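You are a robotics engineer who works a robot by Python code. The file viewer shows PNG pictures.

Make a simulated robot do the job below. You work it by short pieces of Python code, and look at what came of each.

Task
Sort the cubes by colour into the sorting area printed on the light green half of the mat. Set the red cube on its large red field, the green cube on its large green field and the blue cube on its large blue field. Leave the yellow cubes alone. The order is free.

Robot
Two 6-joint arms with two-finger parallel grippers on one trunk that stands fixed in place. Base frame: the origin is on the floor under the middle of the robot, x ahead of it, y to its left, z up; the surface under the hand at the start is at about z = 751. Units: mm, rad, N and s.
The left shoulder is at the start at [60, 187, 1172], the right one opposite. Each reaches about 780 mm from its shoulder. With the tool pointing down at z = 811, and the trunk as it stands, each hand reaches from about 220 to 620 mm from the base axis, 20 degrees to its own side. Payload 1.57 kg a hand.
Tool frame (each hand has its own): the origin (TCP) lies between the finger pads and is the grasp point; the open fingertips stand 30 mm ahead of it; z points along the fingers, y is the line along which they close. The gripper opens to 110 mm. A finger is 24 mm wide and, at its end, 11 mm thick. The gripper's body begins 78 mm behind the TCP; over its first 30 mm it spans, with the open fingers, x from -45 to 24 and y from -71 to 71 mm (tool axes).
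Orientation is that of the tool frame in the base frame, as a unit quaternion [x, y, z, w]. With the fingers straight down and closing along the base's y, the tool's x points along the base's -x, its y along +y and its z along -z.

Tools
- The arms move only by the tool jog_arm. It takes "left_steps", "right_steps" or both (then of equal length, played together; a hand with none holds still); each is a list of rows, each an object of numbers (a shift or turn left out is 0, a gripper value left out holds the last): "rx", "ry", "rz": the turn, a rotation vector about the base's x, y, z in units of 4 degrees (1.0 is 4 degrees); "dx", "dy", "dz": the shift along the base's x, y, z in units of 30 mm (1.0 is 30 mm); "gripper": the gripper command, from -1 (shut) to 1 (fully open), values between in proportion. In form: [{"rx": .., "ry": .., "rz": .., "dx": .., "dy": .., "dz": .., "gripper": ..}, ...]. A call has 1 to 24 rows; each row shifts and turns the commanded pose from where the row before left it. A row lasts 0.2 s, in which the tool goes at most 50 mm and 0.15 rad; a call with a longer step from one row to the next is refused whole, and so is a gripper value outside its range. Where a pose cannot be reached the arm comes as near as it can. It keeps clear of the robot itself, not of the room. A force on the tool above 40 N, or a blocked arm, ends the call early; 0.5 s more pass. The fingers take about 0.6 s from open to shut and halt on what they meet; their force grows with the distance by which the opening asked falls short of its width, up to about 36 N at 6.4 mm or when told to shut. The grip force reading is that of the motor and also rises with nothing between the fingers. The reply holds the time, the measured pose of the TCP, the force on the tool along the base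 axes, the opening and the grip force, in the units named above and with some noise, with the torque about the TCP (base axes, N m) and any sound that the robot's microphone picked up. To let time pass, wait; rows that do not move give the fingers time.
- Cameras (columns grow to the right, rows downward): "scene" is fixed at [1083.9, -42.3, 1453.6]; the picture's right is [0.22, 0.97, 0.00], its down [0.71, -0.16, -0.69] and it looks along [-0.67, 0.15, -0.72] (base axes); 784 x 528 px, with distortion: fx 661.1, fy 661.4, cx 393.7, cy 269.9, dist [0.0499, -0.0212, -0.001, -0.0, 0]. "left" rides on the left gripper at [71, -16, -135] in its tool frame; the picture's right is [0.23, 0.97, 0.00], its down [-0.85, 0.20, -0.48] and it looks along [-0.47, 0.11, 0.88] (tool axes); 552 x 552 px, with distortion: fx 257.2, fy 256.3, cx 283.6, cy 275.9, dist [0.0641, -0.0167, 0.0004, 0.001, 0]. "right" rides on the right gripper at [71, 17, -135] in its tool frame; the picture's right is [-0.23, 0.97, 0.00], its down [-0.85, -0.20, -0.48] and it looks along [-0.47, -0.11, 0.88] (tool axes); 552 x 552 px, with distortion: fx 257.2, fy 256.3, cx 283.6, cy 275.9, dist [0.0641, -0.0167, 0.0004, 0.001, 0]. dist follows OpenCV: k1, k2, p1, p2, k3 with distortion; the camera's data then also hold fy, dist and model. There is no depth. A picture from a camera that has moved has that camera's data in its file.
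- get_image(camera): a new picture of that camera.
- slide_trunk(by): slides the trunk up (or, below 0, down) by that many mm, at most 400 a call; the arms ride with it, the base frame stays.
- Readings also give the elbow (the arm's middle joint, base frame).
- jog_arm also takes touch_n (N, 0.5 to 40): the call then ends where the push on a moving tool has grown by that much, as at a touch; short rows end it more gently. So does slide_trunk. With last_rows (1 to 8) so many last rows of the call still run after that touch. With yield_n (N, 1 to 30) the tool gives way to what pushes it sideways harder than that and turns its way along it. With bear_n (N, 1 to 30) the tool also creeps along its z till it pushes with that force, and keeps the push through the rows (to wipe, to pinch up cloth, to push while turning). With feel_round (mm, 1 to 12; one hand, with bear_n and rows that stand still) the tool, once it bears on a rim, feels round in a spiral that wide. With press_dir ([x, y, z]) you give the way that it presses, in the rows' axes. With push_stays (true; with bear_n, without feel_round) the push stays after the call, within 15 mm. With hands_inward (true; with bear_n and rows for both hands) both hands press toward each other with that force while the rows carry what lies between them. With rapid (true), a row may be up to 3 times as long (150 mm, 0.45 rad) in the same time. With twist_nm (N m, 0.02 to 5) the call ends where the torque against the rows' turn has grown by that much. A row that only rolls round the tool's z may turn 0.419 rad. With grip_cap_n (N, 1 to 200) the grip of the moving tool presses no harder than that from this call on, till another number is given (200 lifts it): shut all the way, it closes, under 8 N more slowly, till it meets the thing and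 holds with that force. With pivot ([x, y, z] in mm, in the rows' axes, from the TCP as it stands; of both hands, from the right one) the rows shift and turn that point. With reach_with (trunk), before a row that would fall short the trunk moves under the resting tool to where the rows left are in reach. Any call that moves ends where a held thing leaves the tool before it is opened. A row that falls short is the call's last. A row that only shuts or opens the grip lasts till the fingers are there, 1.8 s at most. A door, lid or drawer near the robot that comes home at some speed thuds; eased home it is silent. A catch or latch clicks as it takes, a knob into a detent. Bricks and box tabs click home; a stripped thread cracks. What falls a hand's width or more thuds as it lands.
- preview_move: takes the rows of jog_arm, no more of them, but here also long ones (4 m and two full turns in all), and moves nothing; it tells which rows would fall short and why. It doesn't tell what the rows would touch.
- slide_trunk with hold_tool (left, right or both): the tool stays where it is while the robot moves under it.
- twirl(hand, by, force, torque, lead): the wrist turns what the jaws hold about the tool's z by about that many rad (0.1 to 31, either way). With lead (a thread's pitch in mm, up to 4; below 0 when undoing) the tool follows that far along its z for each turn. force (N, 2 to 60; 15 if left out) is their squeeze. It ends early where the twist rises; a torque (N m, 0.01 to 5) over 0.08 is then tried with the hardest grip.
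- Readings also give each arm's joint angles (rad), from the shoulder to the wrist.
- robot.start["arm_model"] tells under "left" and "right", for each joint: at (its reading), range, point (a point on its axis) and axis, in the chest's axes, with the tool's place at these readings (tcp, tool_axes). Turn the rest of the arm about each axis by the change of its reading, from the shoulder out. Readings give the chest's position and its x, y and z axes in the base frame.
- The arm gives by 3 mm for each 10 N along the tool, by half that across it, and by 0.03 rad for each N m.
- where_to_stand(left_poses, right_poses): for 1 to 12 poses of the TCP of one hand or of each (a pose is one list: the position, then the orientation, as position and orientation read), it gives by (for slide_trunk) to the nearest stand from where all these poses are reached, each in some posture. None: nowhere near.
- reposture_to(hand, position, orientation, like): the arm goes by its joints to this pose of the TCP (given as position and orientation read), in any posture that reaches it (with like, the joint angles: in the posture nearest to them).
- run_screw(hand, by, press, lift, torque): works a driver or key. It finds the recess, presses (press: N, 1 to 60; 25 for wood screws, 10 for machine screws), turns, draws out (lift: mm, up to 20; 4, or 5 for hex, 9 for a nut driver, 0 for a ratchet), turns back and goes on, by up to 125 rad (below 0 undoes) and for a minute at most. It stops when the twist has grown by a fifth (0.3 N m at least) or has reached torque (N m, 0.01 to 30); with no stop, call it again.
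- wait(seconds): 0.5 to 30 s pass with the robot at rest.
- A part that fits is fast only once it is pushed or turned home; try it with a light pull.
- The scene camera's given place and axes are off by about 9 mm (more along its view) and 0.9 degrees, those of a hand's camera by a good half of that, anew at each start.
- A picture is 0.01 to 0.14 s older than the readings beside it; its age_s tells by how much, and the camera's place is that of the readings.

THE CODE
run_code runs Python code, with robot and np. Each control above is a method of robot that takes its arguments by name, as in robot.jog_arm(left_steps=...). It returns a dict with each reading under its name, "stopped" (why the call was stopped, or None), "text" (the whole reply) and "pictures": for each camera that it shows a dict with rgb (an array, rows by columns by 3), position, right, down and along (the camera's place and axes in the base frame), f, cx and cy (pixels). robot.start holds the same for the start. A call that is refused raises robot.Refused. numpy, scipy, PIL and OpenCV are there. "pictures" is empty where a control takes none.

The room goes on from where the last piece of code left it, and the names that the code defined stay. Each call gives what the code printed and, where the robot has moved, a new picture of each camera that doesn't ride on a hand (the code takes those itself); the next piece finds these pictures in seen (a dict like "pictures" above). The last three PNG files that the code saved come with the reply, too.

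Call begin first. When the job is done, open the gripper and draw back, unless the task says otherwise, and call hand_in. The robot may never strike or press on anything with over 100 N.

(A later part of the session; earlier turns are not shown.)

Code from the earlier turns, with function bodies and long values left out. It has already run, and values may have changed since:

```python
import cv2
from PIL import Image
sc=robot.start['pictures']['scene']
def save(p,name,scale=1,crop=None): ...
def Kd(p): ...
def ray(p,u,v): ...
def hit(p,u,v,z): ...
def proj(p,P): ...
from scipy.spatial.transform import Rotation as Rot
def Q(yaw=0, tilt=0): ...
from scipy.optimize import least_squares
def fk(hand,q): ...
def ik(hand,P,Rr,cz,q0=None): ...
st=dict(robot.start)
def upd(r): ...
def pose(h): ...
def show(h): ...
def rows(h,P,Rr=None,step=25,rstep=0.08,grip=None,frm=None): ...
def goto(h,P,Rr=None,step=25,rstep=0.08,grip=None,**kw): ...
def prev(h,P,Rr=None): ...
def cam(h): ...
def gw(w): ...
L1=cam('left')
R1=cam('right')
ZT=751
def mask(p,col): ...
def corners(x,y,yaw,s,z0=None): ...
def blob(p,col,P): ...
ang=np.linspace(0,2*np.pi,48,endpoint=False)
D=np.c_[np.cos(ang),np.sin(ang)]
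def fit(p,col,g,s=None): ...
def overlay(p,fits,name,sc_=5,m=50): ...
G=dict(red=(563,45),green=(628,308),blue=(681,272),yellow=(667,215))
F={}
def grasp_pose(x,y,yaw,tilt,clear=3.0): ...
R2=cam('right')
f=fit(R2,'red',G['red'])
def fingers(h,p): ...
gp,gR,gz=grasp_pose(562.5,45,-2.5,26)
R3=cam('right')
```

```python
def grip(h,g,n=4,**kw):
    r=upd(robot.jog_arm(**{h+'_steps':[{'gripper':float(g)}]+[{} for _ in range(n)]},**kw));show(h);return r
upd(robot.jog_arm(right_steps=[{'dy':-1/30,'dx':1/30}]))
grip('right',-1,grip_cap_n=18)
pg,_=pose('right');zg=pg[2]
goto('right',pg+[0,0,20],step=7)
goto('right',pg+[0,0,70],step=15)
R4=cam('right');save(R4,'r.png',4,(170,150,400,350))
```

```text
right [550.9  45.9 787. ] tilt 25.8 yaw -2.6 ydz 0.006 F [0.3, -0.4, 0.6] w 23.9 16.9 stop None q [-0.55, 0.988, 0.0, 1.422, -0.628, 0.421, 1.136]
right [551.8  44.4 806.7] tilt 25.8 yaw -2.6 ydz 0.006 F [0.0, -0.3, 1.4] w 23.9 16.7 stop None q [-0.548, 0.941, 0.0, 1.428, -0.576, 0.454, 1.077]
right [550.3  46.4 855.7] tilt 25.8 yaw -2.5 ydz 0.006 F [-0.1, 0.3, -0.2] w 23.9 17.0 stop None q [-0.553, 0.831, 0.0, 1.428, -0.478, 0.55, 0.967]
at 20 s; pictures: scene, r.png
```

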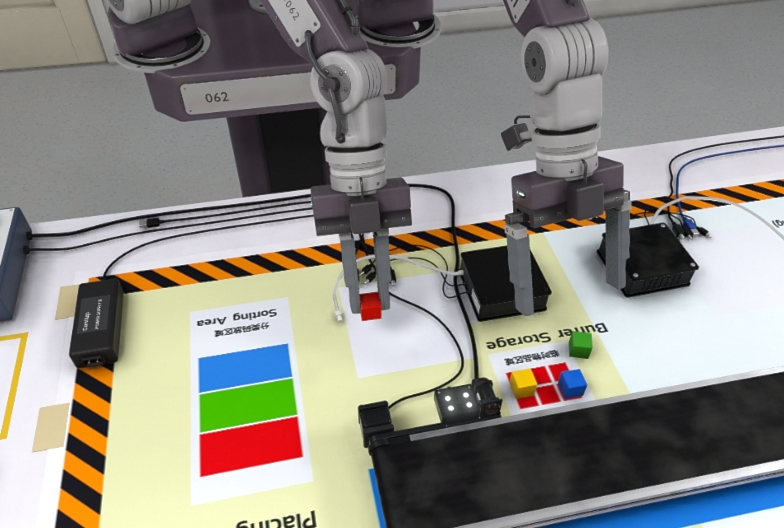

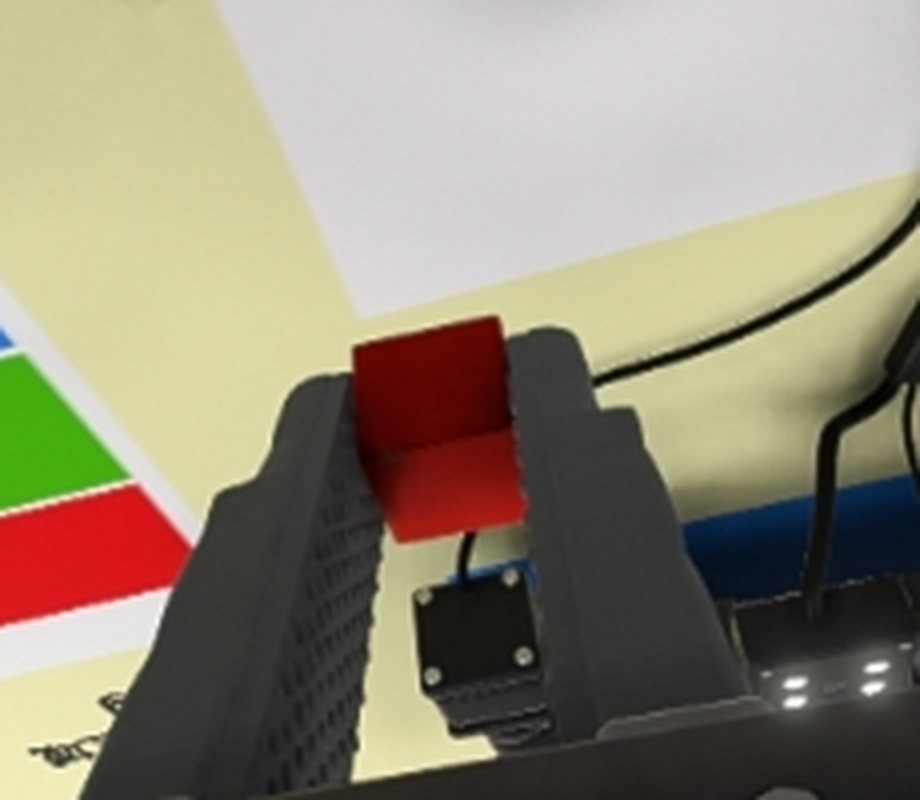

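```python
pp,pR,pz=grasp_pose(673,-121,0,25.8)
prev('right',[pp[0],pp[1],850],pR)
goto('right',[600,-100,855],pR,step=20)
goto('right',[pp[0],pp[1],820],pR,step=15)
goto('right',[pp[0],pp[1],zg+8],pR,step=8)
R5=cam('right');save(R5,'r.png',3,(120,120,450,380))
```

```text
every row is in reach
right [601.1 -99.2 855.6] tilt 26.0 yaw -0.1 ydz -0.004 F [0.2, -0.5, 0.0] w 23.9 17.4 stop None q [-0.199, 0.806, 0.0, 1.484, -0.229, 0.412, 0.391]
right [ 660.4 -121.   820.8] tilt 25.9 yaw -0.2 ydz 0.005 F [0.4, 0.5, 0.1] w 23.9 17.0 stop None q [-0.131, 1.07, 0.0, 1.077, -0.105, 0.545, 0.211]
right [ 662.  -121.2  795.2] tilt 25.7 yaw -0.1 ydz -0.006 F [-0.2, 0.4, 0.6] w 23.9 16.8 stop None q [-0.136, 1.134, 0.0, 1.047, -0.129, 0.517, 0.236]
at 24 s; pictures: scene, r.png
```

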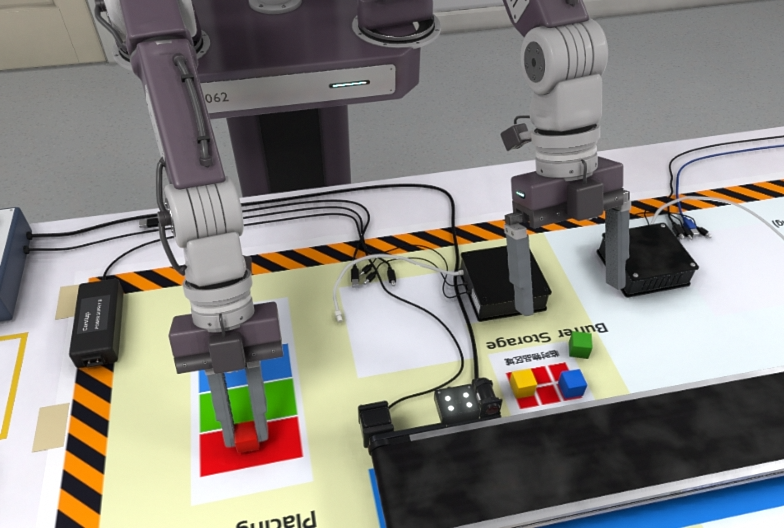

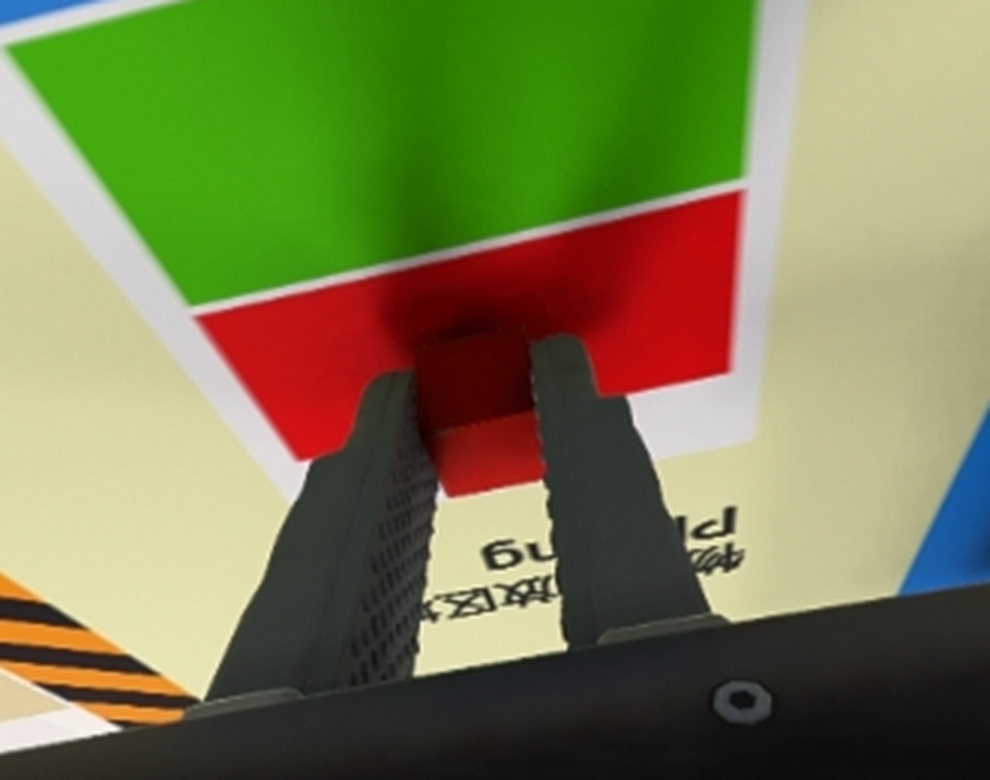

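```python
r=upd(robot.jog_arm(right_steps=[{'dz':-1/30}]*11,touch_n=2.5));show('right');print(r['text'][:300])
upd(robot.wait(seconds=0.5));show('right')
```

```text
right [ 661.2 -121.9  786.5] tilt 25.7 yaw -0.1 ydz -0.006 F [0.9, 0.0, 0.5] w 23.9 17.4 stop stopped in row 11 (right hand): the force on the tool changed by as much as was asked; the commanded pose now lies on the row's line, as far along as the tool got q [-0.134, 1.154, 0.0, 1.042, -0.131, 0.503, 0.236]
clock: 27.1
left_position: [619.1, 271.2, 900.2]
left_orientation: [-0.069, 0.974, 0.015, 0.215]
left_wrist_force: [0.1, 0.4, 0.0]
left_ft_torque: [-0.03, 0.02, 0.02]
left_grip_width: 109.9
left_finger_force: 0.0
left_joint angles: [0.15, 0.789, 0.0, 1.307, 0.005, 0.609, -0.012]
left_elbow: [285.6, 
right [ 661.2 -121.9  786.5] tilt 25.7 yaw -0.1 ydz -0.006 F [0.0, 0.5, 0.7] w 23.9 17.5 stop None q [-0.134, 1.154, 0.0, 1.042, -0.131, 0.503, 0.236]
at 28 s; pictures: scene
```

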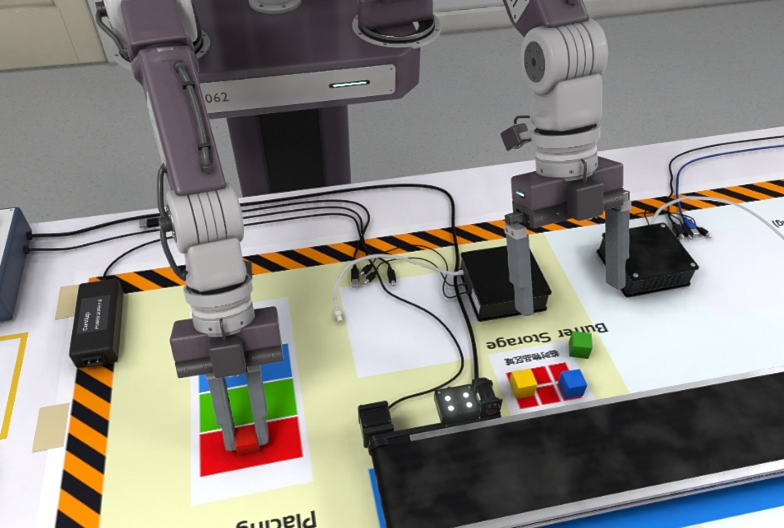

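```python
grip('right',gw(54),n=3)
p,_=pose('right')
goto('right',p+[-12,0,40],step=10)
goto('right',[590,-130,900],step=20)
R6=cam('right');save(R6,'r.png',2)
prev('right',[450,-300,950],Q(-15,10))
goto('right',[450,-300,950],Q(-15,10))
gp,gR,gz=grasp_pose(627.5,314,-20.9,29)
print(gp,ik('left',gp,gR,1042),ik('left',gp+[0,0,80],gR,1042))
pp,pR,pz=grasp_pose(615,-118,-25,29)
print(pp,ik('left',pp,pR,1042),ik('left',pp+[0,0,80],pR,1042))
prev('left',gp+[0,0,90],gR)
```

```text
right [ 662.  -121.1  787.1] tilt 25.7 yaw -0.1 ydz -0.006 F [-1.0, -0.5, -0.3] w 53.9 0.0 stop None q [-0.134, 1.155, 0.0, 1.038, -0.131, 0.506, 0.237]
right [ 649.3 -121.5  826.1] tilt 25.7 yaw -0.1 ydz -0.006 F [-0.6, -0.3, -0.4] w 53.9 0.0 stop None q [-0.136, 1.021, 0.0, 1.155, -0.129, 0.522, 0.236]
right [ 587.8 -129.8  900.2] tilt 25.8 yaw -0.1 ydz -0.006 F [-0.7, 0.2, 0.1] w 53.9 0.0 stop None q [-0.138, 0.672, 0.0, 1.543, -0.14, 0.483, 0.248]
every row is in reach
right [ 453.1 -300.5  951.2] tilt 10.2 yaw -15.0 ydz 0.001 F [-0.9, 0.2, 0.7] w 53.9 0.1 stop None q [0.286, 0.367, 0.0, 1.763, 0.009, 0.834, -0.031]
[615.56056836 318.5592256  786.05630666] (array([ 0.37,  1.1 ,  1.2 ,  0.67,  0.55, -1.26]), np.float64(0.0)) (array([ 0.37,  0.93,  1.21,  0.54,  0.69, -1.1 ]), np.float64(0.0))
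[ 603.41709694 -112.5988036   786.05630666] (array([-0.52,  1.2 ,  0.97, -0.09,  0.46,  0.15]), np.float64(0.0)) (array([-0.52,  1.04,  0.98, -0.07,  0.62,  0.13]), np.float64(0.0))
every row is in reach
at 34 s; pictures: scene, r.png
```

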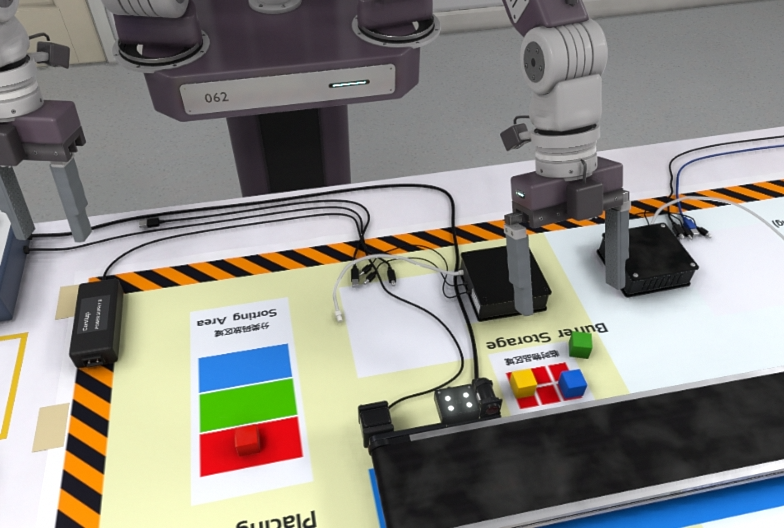

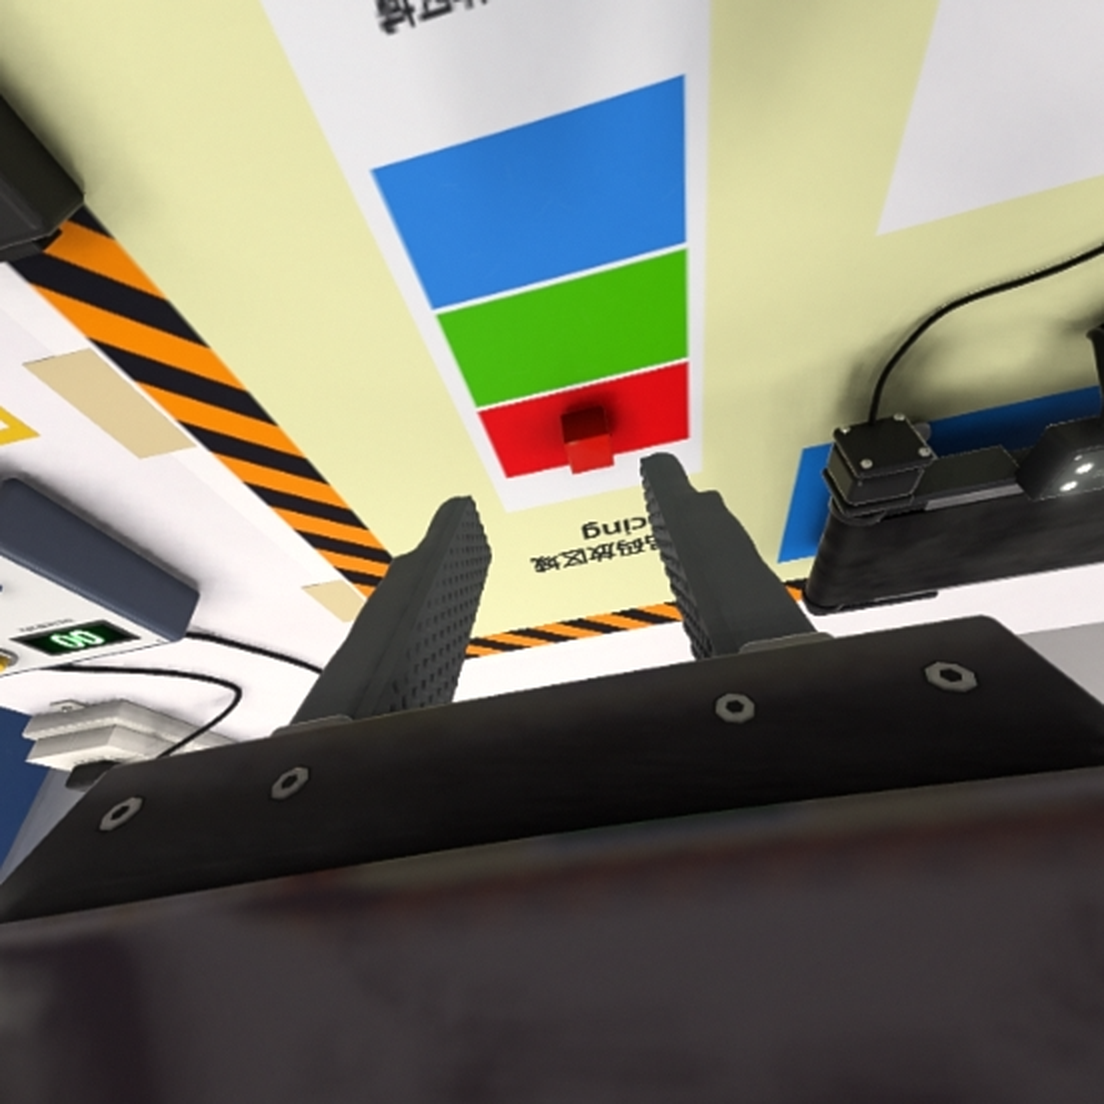

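```python
goto('left',gp+[0,0,95],gR,grip=gw(52))
goto('left',gp+[0,0,35],gR,step=15)
L2=cam('left');f=fit(L2,'green',G['green']);print(f, fit(L2,'blue',G['blue']))
fingers('left',L2)
save(L2,'l.png',2)
for yw in (0,-10,-15):
    pp,pR,pz=grasp_pose(615,-118,yw,29)
    print(yw,pp,ik('left',pp,pR,1042),ik('left',pp+[0,0,70],pR,1042))
```

```text
left [615.8 319.2 882. ] tilt 28.8 yaw -20.9 ydz -0.004 F [1.1, 0.1, 0.0] w 51.7 0.0 stop None q [0.372, 0.894, 0.0, 1.21, 0.518, 0.717, -1.072]
left [617.3 316.1 822.6] tilt 29.2 yaw -21.1 ydz 0.005 F [0.4, 0.3, -0.5] w 51.7 0.0 stop None q [0.368, 1.002, 0.0, 1.251, 0.628, 0.585, -1.216]
(array([629.9, 313.1, -20.7,  23.2]), np.float64(0.37)) (array([703.9, 289.9,  26. ,  51.4]), np.float64(5.39))
-1 [[500.0, 464.0], [489.0, 526.0], [467.0, 457.0]]
1 [[647.0, 496.0], [627.0, 555.0], [677.0, 503.0]]
0 [ 602.21968053 -118.          786.05630666] (array([-0.62,  1.31,  0.73, -0.44,  0.72,  0.9 ]), np.float64(0.0)) (array([-0.62,  1.17,  0.75, -0.39,  0.84,  0.83]), np.float64(0.0))
-10 [ 602.4138423  -115.78072081  786.05630666] (array([-0.58,  1.24,  0.88, -0.36,  0.58,  0.67]), np.float64(0.0)) (array([-0.58,  1.1 ,  0.9 , -0.3 ,  0.7 ,  0.6 ]), np.float64(0.0))
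-15 [ 602.65515935 -114.69220992  786.05630666] (array([-0.56,  1.22,  0.93, -0.29,  0.52,  0.52]), np.float64(0.0)) (array([-0.56,  1.08,  0.94, -0.24,  0.65,  0.46]), np.float64(0.0))
at 37 s; pictures: scene, l.png
```

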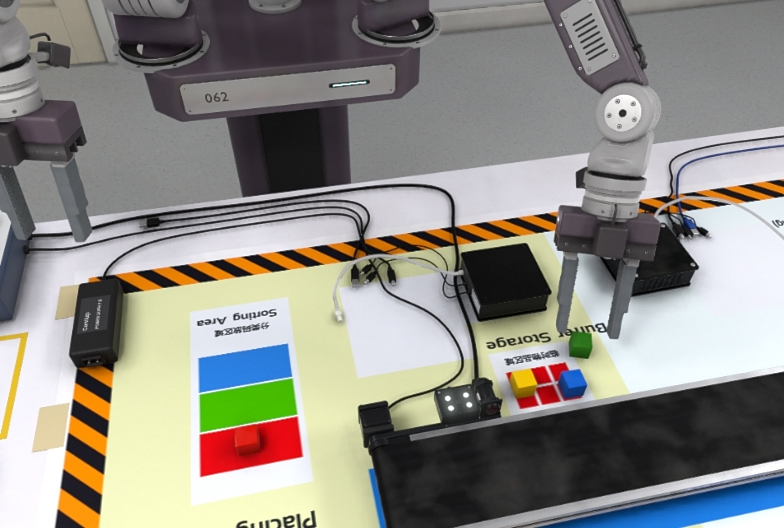

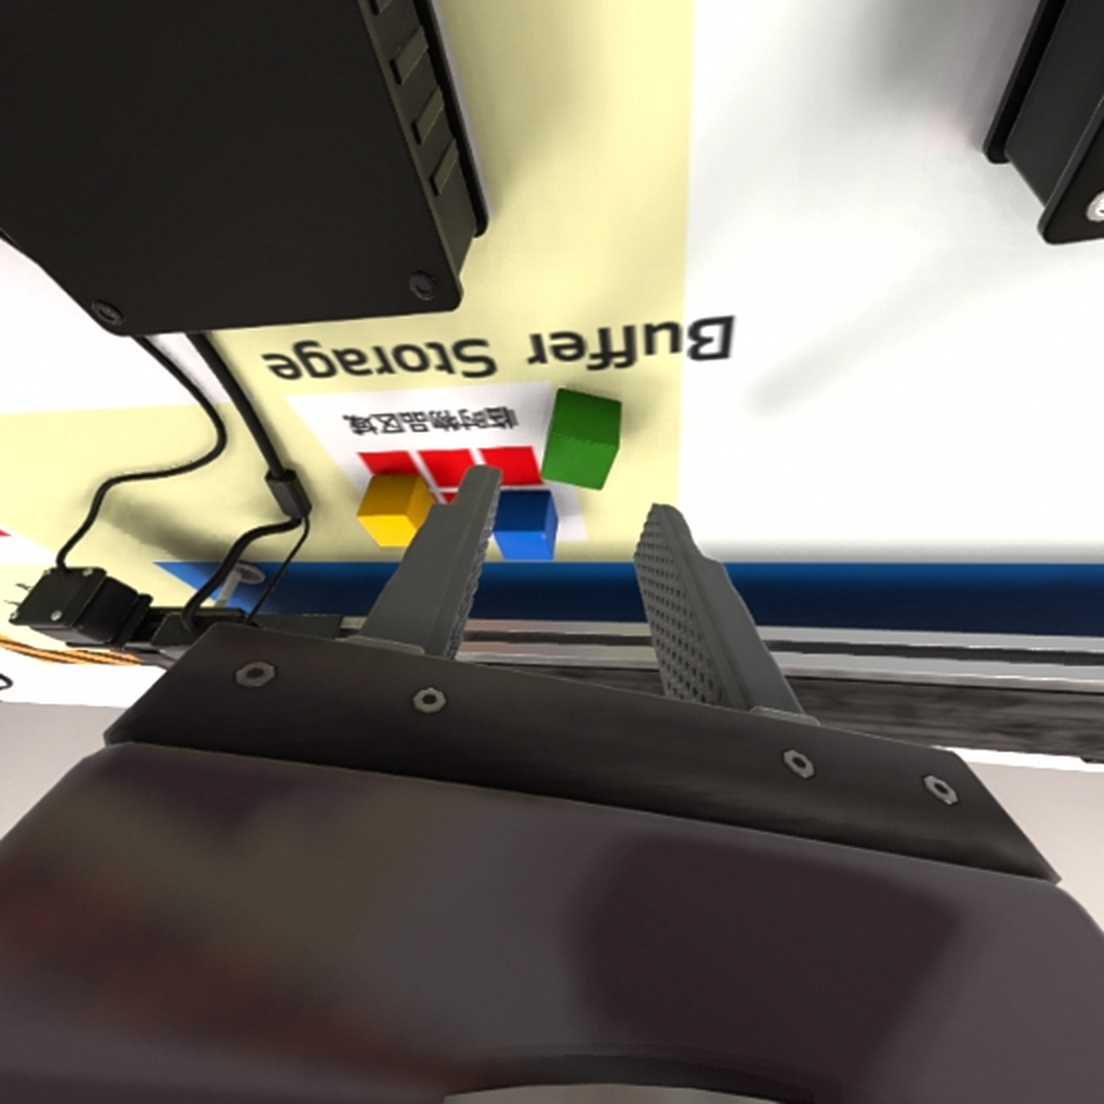

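```python
gp,gR,gz=grasp_pose(628.3,312.7,-20.8,29)
goto('left',gp+[0,0,12],gR,step=8,touch_n=4)
goto('left',gp,gR,step=4,touch_n=4)
L3=cam('left');print(fit(L3,'green',G['green']))
save(L3,'l.png',4,(170,150,400,350))
```

```text
left [614.6 318.5 796.6] tilt 29.0 yaw -20.7 ydz 0.004 F [-0.2, 1.0, 1.1] w 51.7 0.1 stop None q [0.372, 1.054, 0.0, 1.25, 0.674, 0.543, -1.267]
left [616.  318.7 786.8] tilt 29.1 yaw -20.7 ydz -0.004 F [0.3, 0.2, -0.2] w 51.7 0.0 stop None q [0.37, 1.087, 0.0, 1.225, 0.688, 0.543, -1.276]
(array([630. , 312.7, -20.4,  23.6]), np.float64(0.51))
at 40 s; pictures: scene, l.png
```

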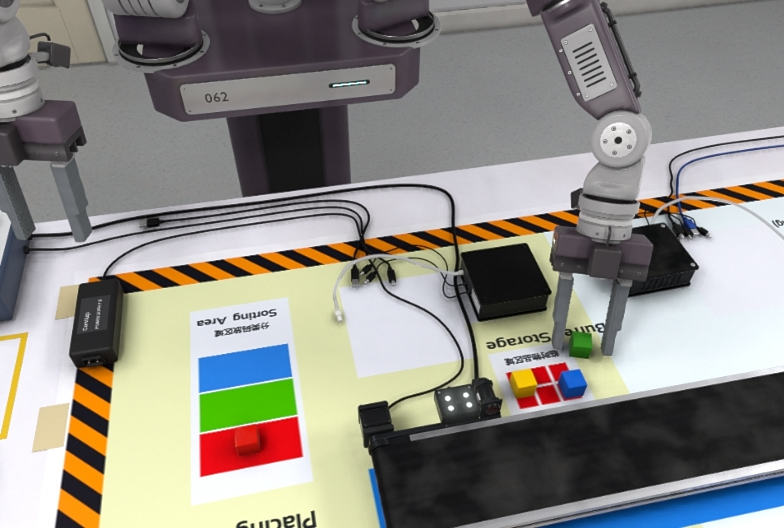

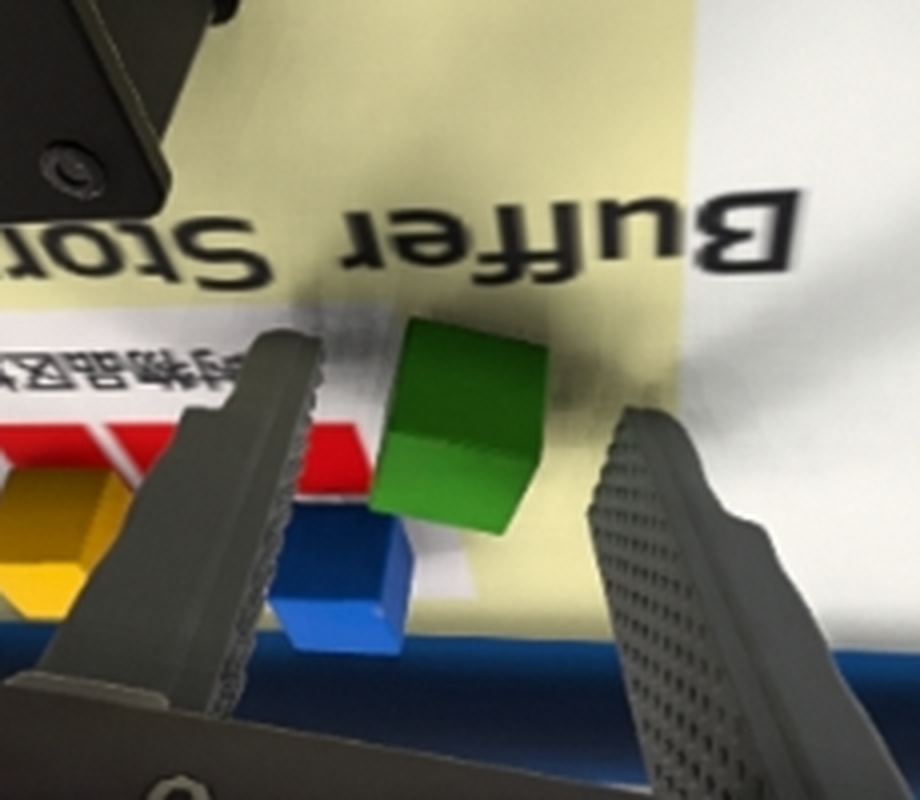

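```python
grip('left',-1,grip_cap_n=18)
pg,Rg=pose('left');zg=pg[2]
goto('left',pg+[0,0,20],step=7)
goto('left',pg+[0,0,95],step=15)
L4=cam('left');save(L4,'l.png',4,(170,150,400,350))
pp,pR,pz=grasp_pose(615,-118,-10,29.1)
a=(np.array([590,100,882.]),Q(-20,29.1));b=(np.array([pp[0]-10,pp[1],860]),pR)
print(robot.preview_move(left_steps=rows('left',*a,45,.14)+rows('left',*b,45,.14,frm=a)+rows('left',pp,pR,45,.14,frm=b))['text'])
```

```text
left [616.6 317.1 786.6] tilt 28.9 yaw -20.7 ydz -0.007 F [0.2, -0.8, -0.1] w 24.1 16.8 stop None q [0.37, 1.093, 0.0, 1.215, 0.675, 0.552, -1.262]
left [615.9 317.8 805.7] tilt 28.9 yaw -20.7 ydz -0.007 F [-0.5, 0.3, 0.2] w 24.1 16.8 stop None q [0.37, 1.045, 0.0, 1.227, 0.641, 0.579, -1.222]
left [616.5 316.3 882.1] tilt 28.9 yaw -20.7 ydz -0.007 F [0.1, 0.5, -0.1] w 24.1 17.4 stop None q [0.368, 0.899, 0.0, 1.199, 0.517, 0.724, -1.063]
every row is in reach
at 45 s; pictures: scene, l.png
```

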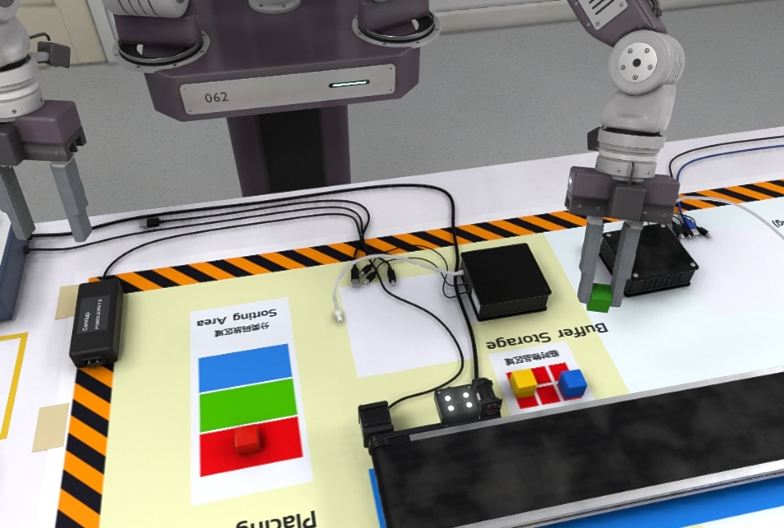

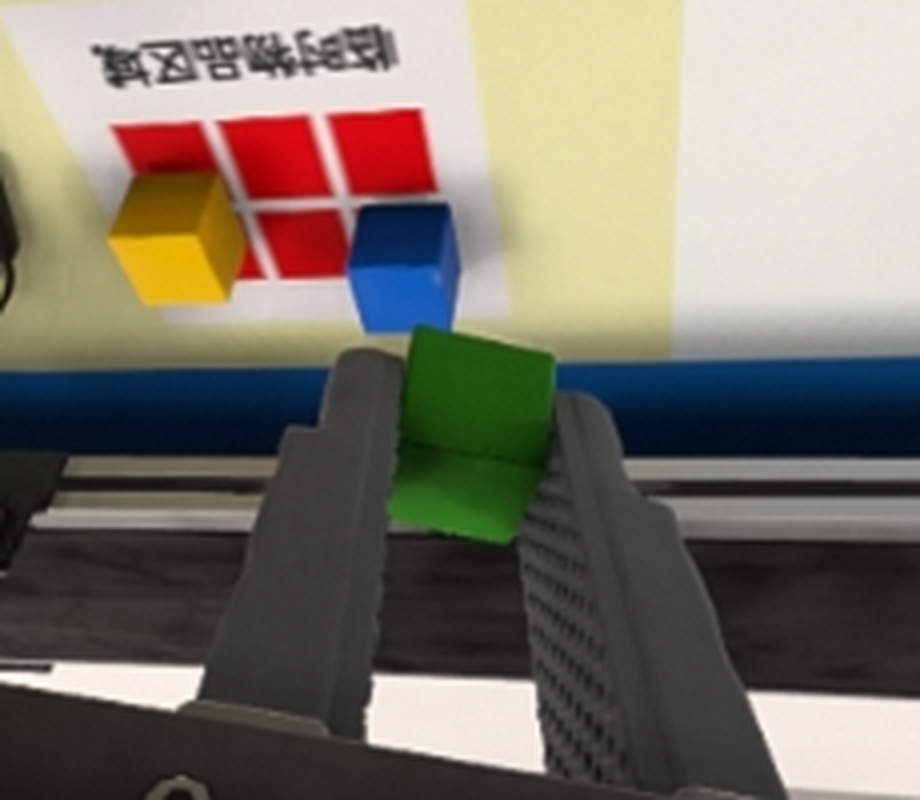

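```python
goto('left',*a,step=22)
goto('left',*b,step=22)
goto('left',[pp[0],pp[1],815],pR,step=15)
goto('left',[pp[0],pp[1],zg+8],pR,step=8)
L5=cam('left');save(L5,'l.png',3,(120,120,450,380))
```

```text
left [591.5 102.1 879.6] tilt 29.3 yaw -20.3 ydz 0.001 F [0.2, 0.2, -0.9] w 24.1 17.1 stop None q [-0.106, 0.712, 0.0, 1.593, 0.349, 0.358, -0.546]
left [ 592.5 -116.1  860.3] tilt 28.6 yaw -9.9 ydz 0.003 F [0.1, 0.8, -0.3] w 24.1 17.6 stop None q [-0.597, 1.044, 0.0, 0.995, -0.328, 0.665, 0.637]
left [ 603.1 -116.8  816.3] tilt 29.5 yaw -9.9 ydz 0.004 F [0.8, -0.6, -1.2] w 24.1 17.1 stop None q [-0.588, 1.157, 0.0, 0.944, -0.368, 0.593, 0.674]
left [ 601.4 -115.6  793.8] tilt 28.7 yaw -9.9 ydz -0.003 F [0.0, -0.7, 0.2] w 24.1 17.0 stop None q [-0.583, 1.201, 0.0, 0.932, -0.36, 0.567, 0.674]
at 53 s; pictures: scene, l.png
```

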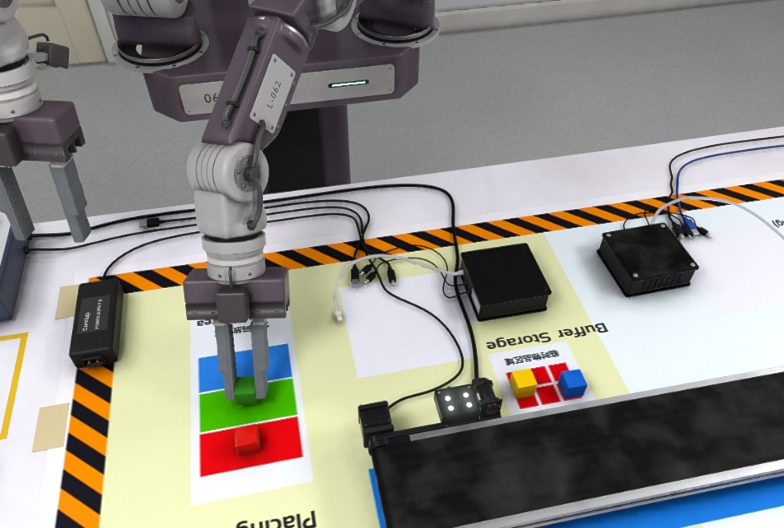

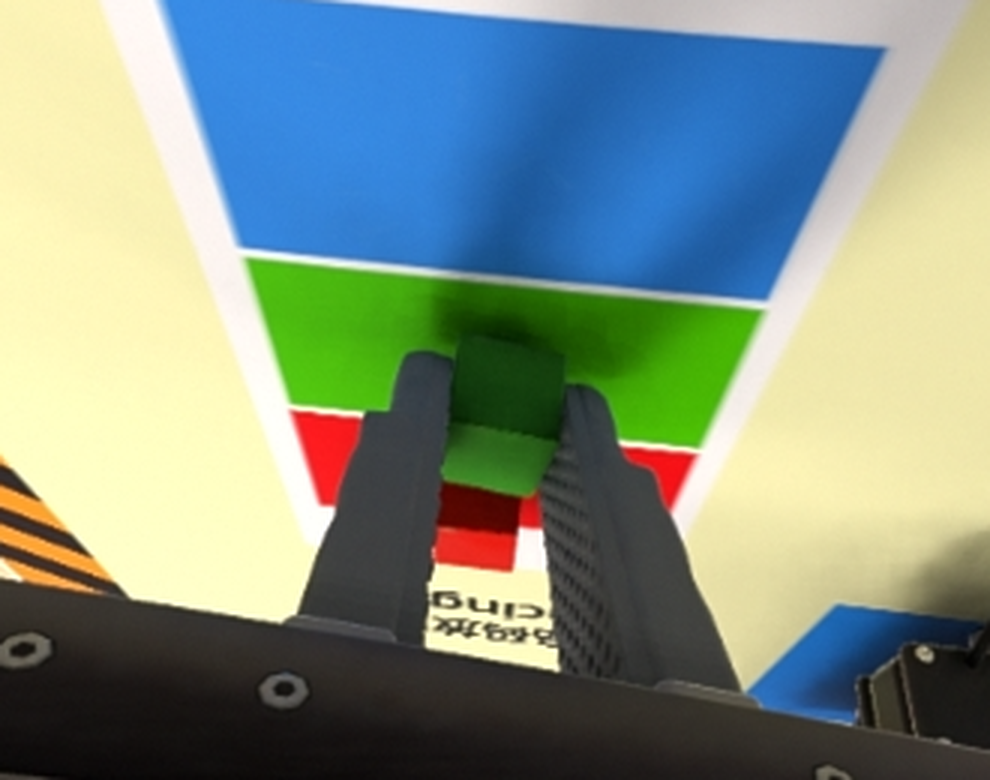

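```python
def setdown(h,zg):
    r=upd(robot.jog_arm(**{h+'_steps':[{'dz':-1/30}]*11},touch_n=2.5));show(h)
    upd(robot.wait(seconds=0.5));show(h)
    p,_=pose(h)
    if abs(p[2]-zg)<2.5:
        grip(h,gw(50),n=3)
        goto(h,p+[-10,3,40],step=10)
        return True
    return False
if setdown('left',zg):
    goto('left',[570,-100,885],Q(-15,28),step=20)
    L6=cam('left');save(L6,'l.png',2)
```

```text
left [ 602.9 -116.5  786.3] tilt 29.0 yaw -10.1 ydz -0.004 F [0.8, -0.1, 1.8] w 24.1 17.1 stop None q [-0.583, 1.225, 0.0, 0.918, -0.368, 0.557, 0.681]
left [ 602.8 -116.5  786.3] tilt 29.0 yaw -10.0 ydz -0.004 F [0.5, 0.2, 1.1] w 24.1 17.0 stop None q [-0.583, 1.225, 0.0, 0.918, -0.367, 0.555, 0.681]
left [ 603.2 -115.4  785. ] tilt 28.8 yaw -10.0 ydz -0.003 F [-0.3, -0.1, -0.1] w 50.2 0.2 stop None q [-0.583, 1.227, 0.0, 0.916, -0.367, 0.557, 0.679]
left [ 591.6 -112.2  826.8] tilt 29.0 yaw -10.0 ydz -0.003 F [0.3, -0.5, -0.2] w 50.2 0.1 stop None q [-0.59, 1.082, 0.0, 1.058, -0.368, 0.562, 0.686]
left [ 568.2 -101.7  885.5] tilt 28.1 yaw -14.9 ydz -0.001 F [0.0, -0.2, 0.7] w 50.2 0.1 stop None q [-0.578, 0.871, 0.0, 1.239, -0.271, 0.574, 0.511]
at 59 s; pictures: scene, l.png
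```

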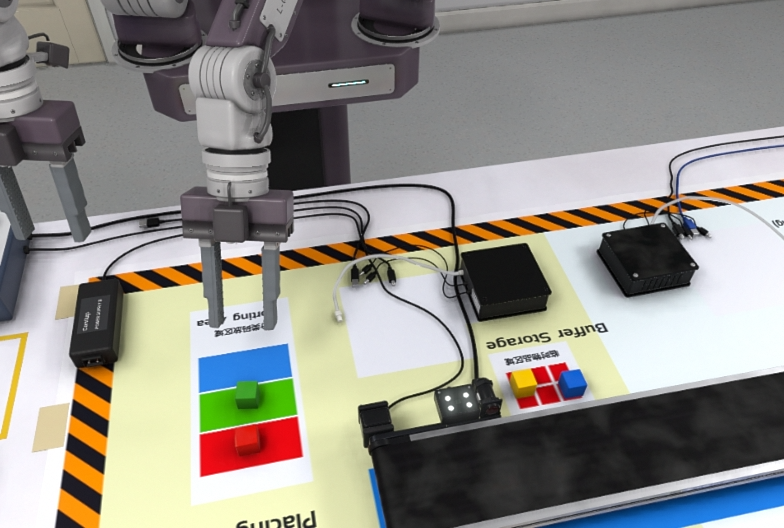

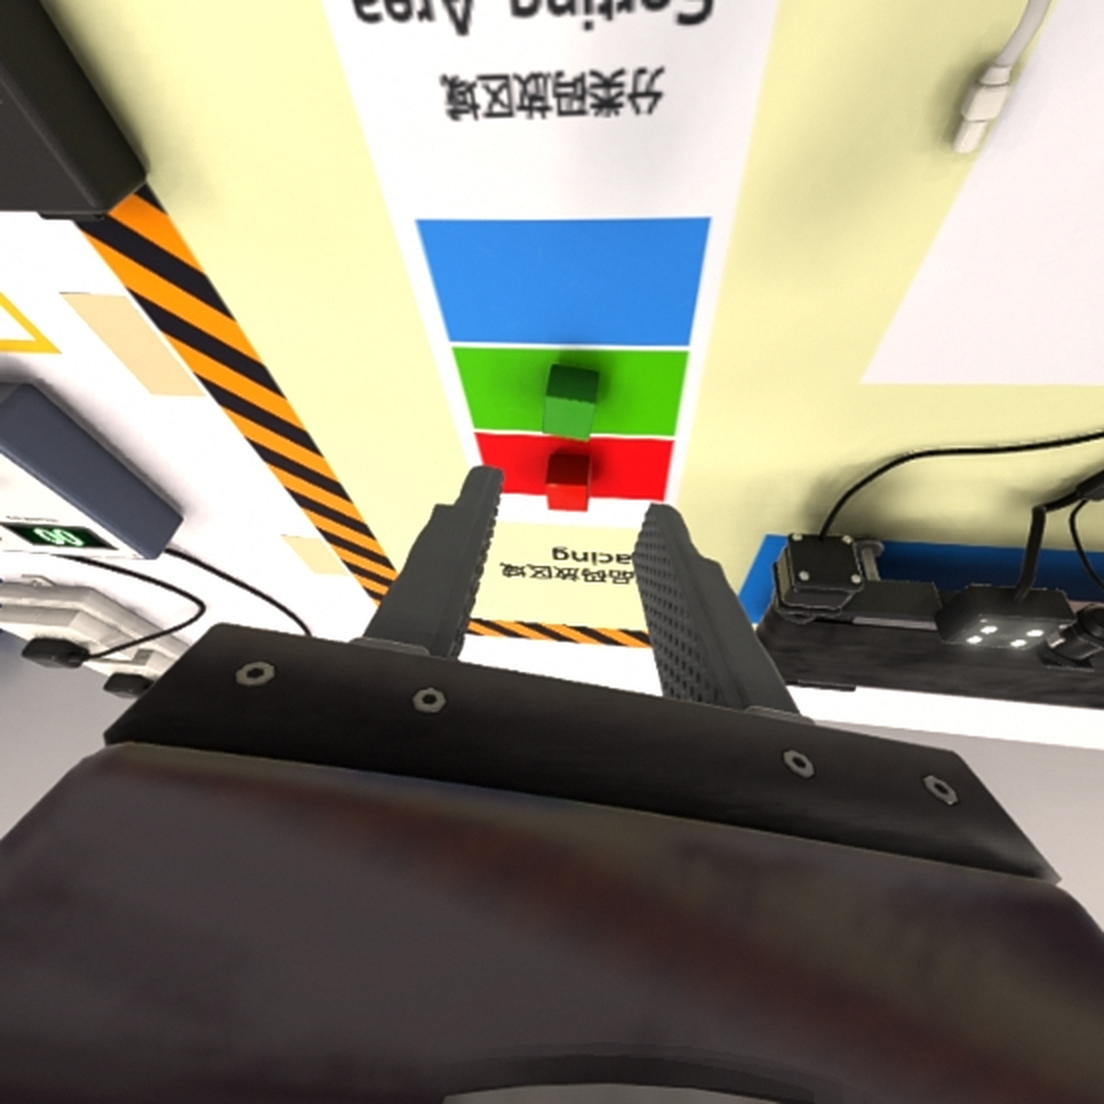

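```python
for z in (790,810,830): print(z,hit(sc,580,405,z).round(),hit(L1,560/2,562/2,z).round())
gp,gR,gz=grasp_pose(682,279.5,-1,29)
goto('left',[590,100,890],Q(-10,28),step=28)
goto('left',gp+[-30,0,95],gR,step=28,grip=gw(46))
goto('left',gp+[-10,0,38],gR,step=12,touch_n=5)
L7=cam('left');print(fit(L7,'blue',G['blue']),fit(L7,'yellow',G['yellow']))
save(L7,'l.png',2)
```

```text
790 [725. 260. 790.] [774. 311. 790.]
810 [736. 251. 810.] [747. 304. 810.]
830 [747. 242. 830.] [720. 296. 830.]
left [592.  101.3 888.8] tilt 27.8 yaw -10.0 ydz 0.000 F [-0.4, -0.2, -0.4] w 50.2 0.1 stop None q [-0.159, 0.695, 0.0, 1.571, 0.021, 0.387, -0.035]
left [638.3 278.9 880.5] tilt 29.3 yaw -1.1 ydz -0.001 F [0.7, 0.1, 0.5] w 46.5 0.0 stop None q [0.202, 0.859, 0.0, 1.293, 0.23, 0.499, -0.398]
left [660.1 280.5 825.2] tilt 28.9 yaw -0.9 ydz 0.002 F [-0.2, 0.1, -0.1] w 46.5 0.1 stop None q [0.194, 1.049, 0.0, 1.129, 0.218, 0.476, -0.379]
(array([683.8, 280.4,  -1.7,  23.2]), np.float64(0.34)) (array([671. , 219.3,   1. ,  23. ]), np.float64(0.34))
at 67 s; pictures: scene, l.png
```

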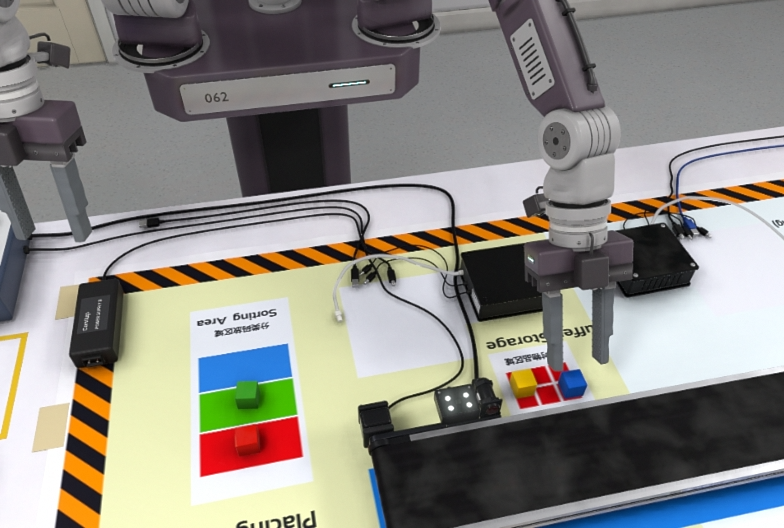

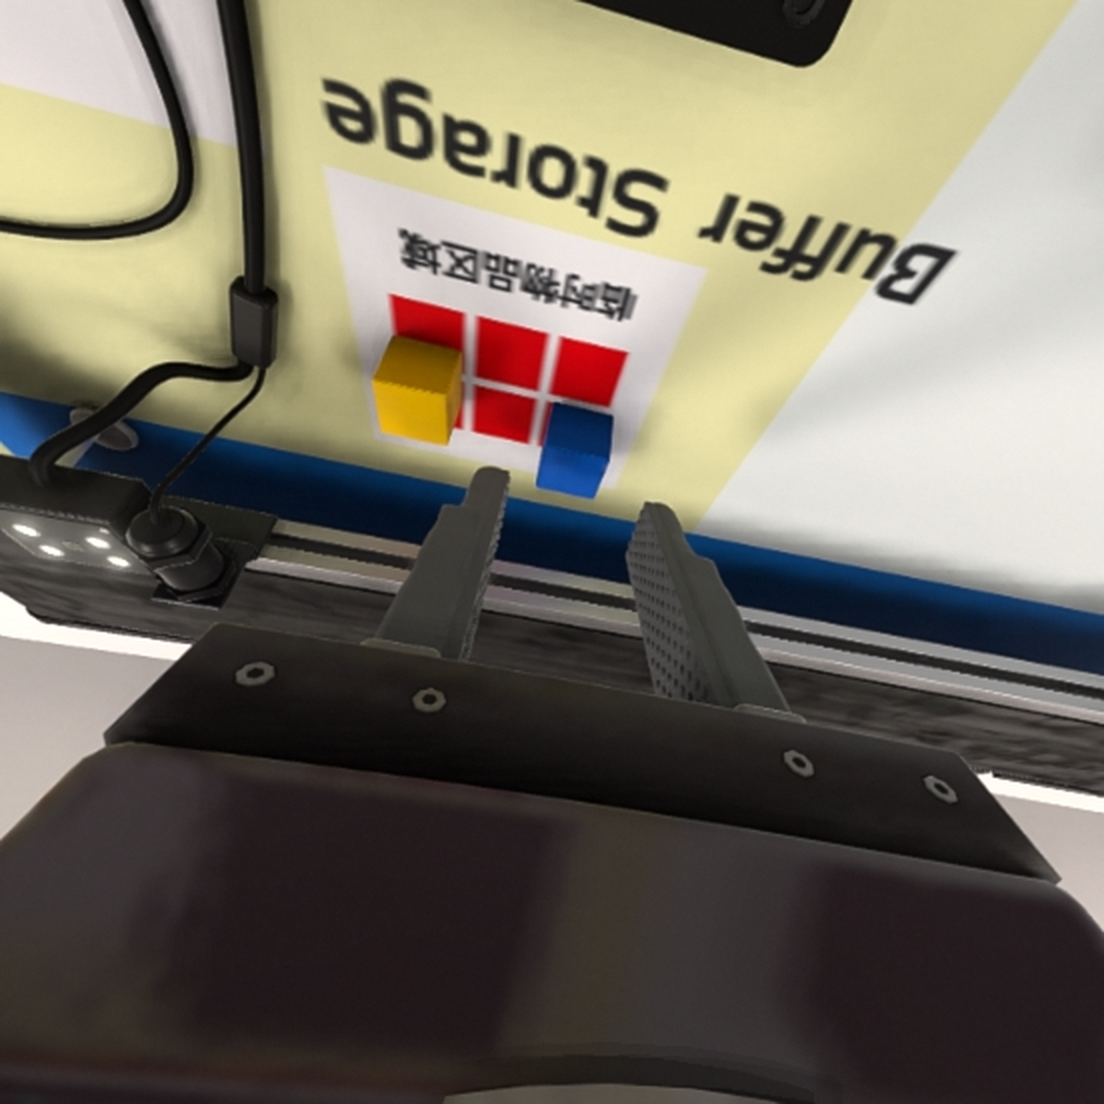

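```python
gp,gR,gz=grasp_pose(682.3,279.8,-1.5,29)
goto('left',gp+[0,0,14],gR,step=7,touch_n=4)
goto('left',gp,gR,step=4,touch_n=4)
L8=cam('left');print(fit(L8,'blue',G['blue']))
save(L8,'l.png',4,(150,150,400,350))
```

```text
left [668.6 279.  798.7] tilt 29.2 yaw -1.4 ydz 0.000 F [-0.6, 1.7, 0.9] w 46.5 0.0 stop None q [0.192, 1.14, 0.0, 1.044, 0.236, 0.468, -0.4]
left [669.4 281.  787. ] tilt 29.2 yaw -1.4 ydz 0.000 F [1.1, 0.2, 0.7] w 46.5 0.0 stop None q [0.194, 1.175, 0.0, 1.026, 0.246, 0.452, -0.412]
(array([700. , 284.6,  25.6,  44.2]), np.float64(4.69))
at 70 s; pictures: scene, l.png
```

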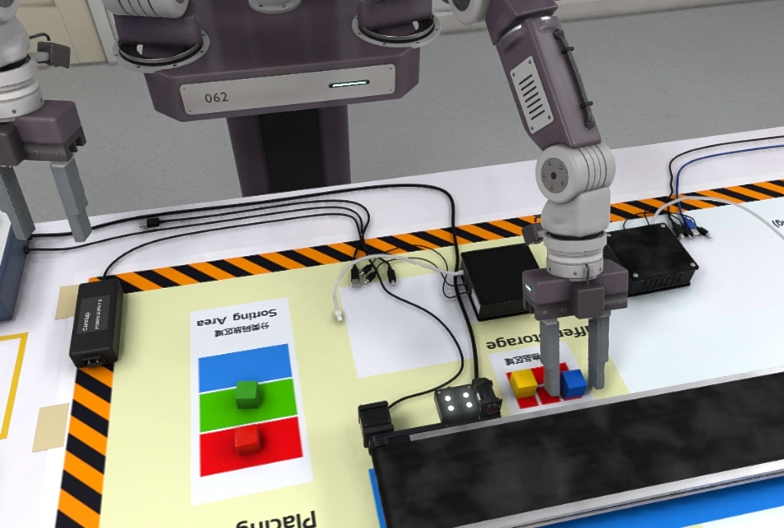

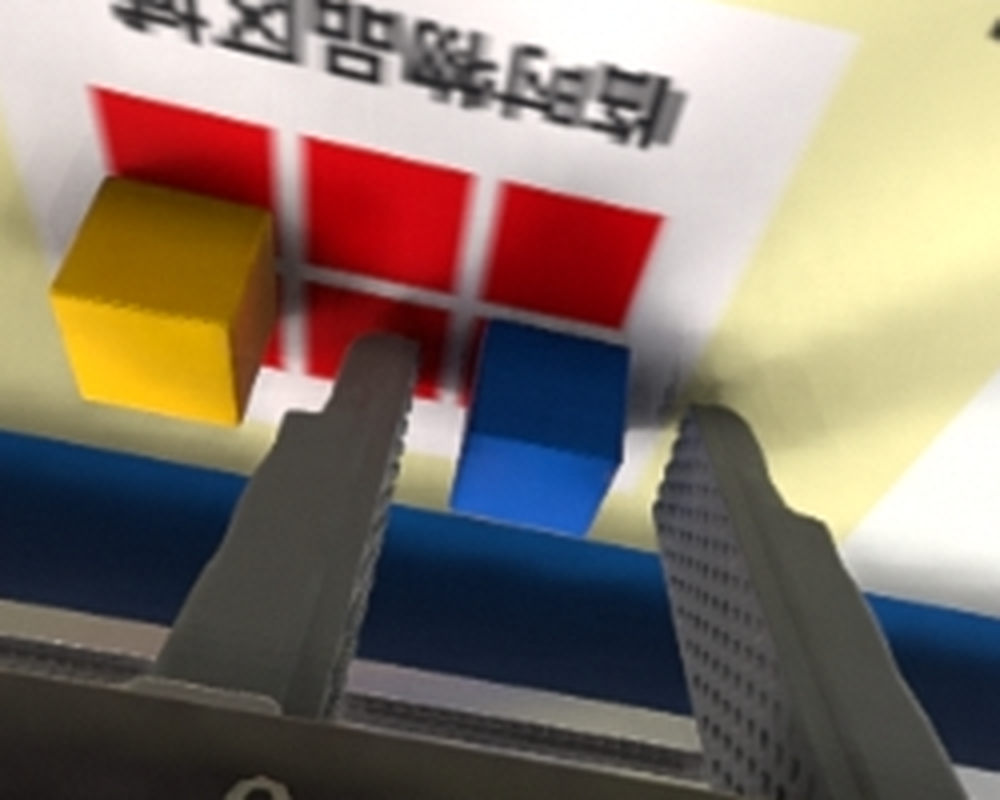

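```python
grip('left',-1,grip_cap_n=18)
pg,Rg=pose('left');zg=pg[2]
goto('left',pg+[-2,0,20],step=7)
goto('left',pg+[-40,0,100],step=15)
L9=cam('left');save(L9,'l.png',4,(150,150,400,350))
pp,pR,pz=grasp_pose(558,-118,-5,29.1)
a=(np.array([585,100,885.]),Q(-5,29.1));b=(np.array([pp[0],pp[1],860]),pR)
print(ik('left',*a,1042),ik('left',*b,1042),ik('left',pp,pR,1042))
print(robot.preview_move(left_steps=rows('left',*a,45,.14)+rows('left',*b,45,.14,frm=a)+rows('left',pp,pR,45,.14,frm=b))['text'])
```

```text
left [669.6 281.3 787.1] tilt 28.9 yaw -1.8 ydz -0.002 F [0.2, 0.7, 0.4] w 24.1 16.9 stop None q [0.195, 1.18, 0.0, 1.014, 0.248, 0.466, -0.421]
left [666.4 279.8 807.4] tilt 28.9 yaw -1.8 ydz -0.004 F [-0.1, -0.2, -0.4] w 24.1 17.5 stop None q [0.195, 1.119, 0.0, 1.054, 0.239, 0.487, -0.41]
left [631.1 281.5 887.4] tilt 28.6 yaw -1.8 ydz -0.004 F [-0.3, 0.5, 0.7] w 24.1 17.9 stop None q [0.213, 0.827, 0.0, 1.321, 0.244, 0.515, -0.428]
(array([-0.19,  0.69,  1.62, -0.15,  0.33,  0.23]), np.float64(0.0)) (array([-0.67,  0.92,  1.27, -0.51,  0.58,  0.96]), np.float64(0.0)) (array([-0.67,  1.08,  1.26, -0.66,  0.46,  1.13]), np.float64(0.0))
every row is in reach
at 75 s; pictures: scene, l.png
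```

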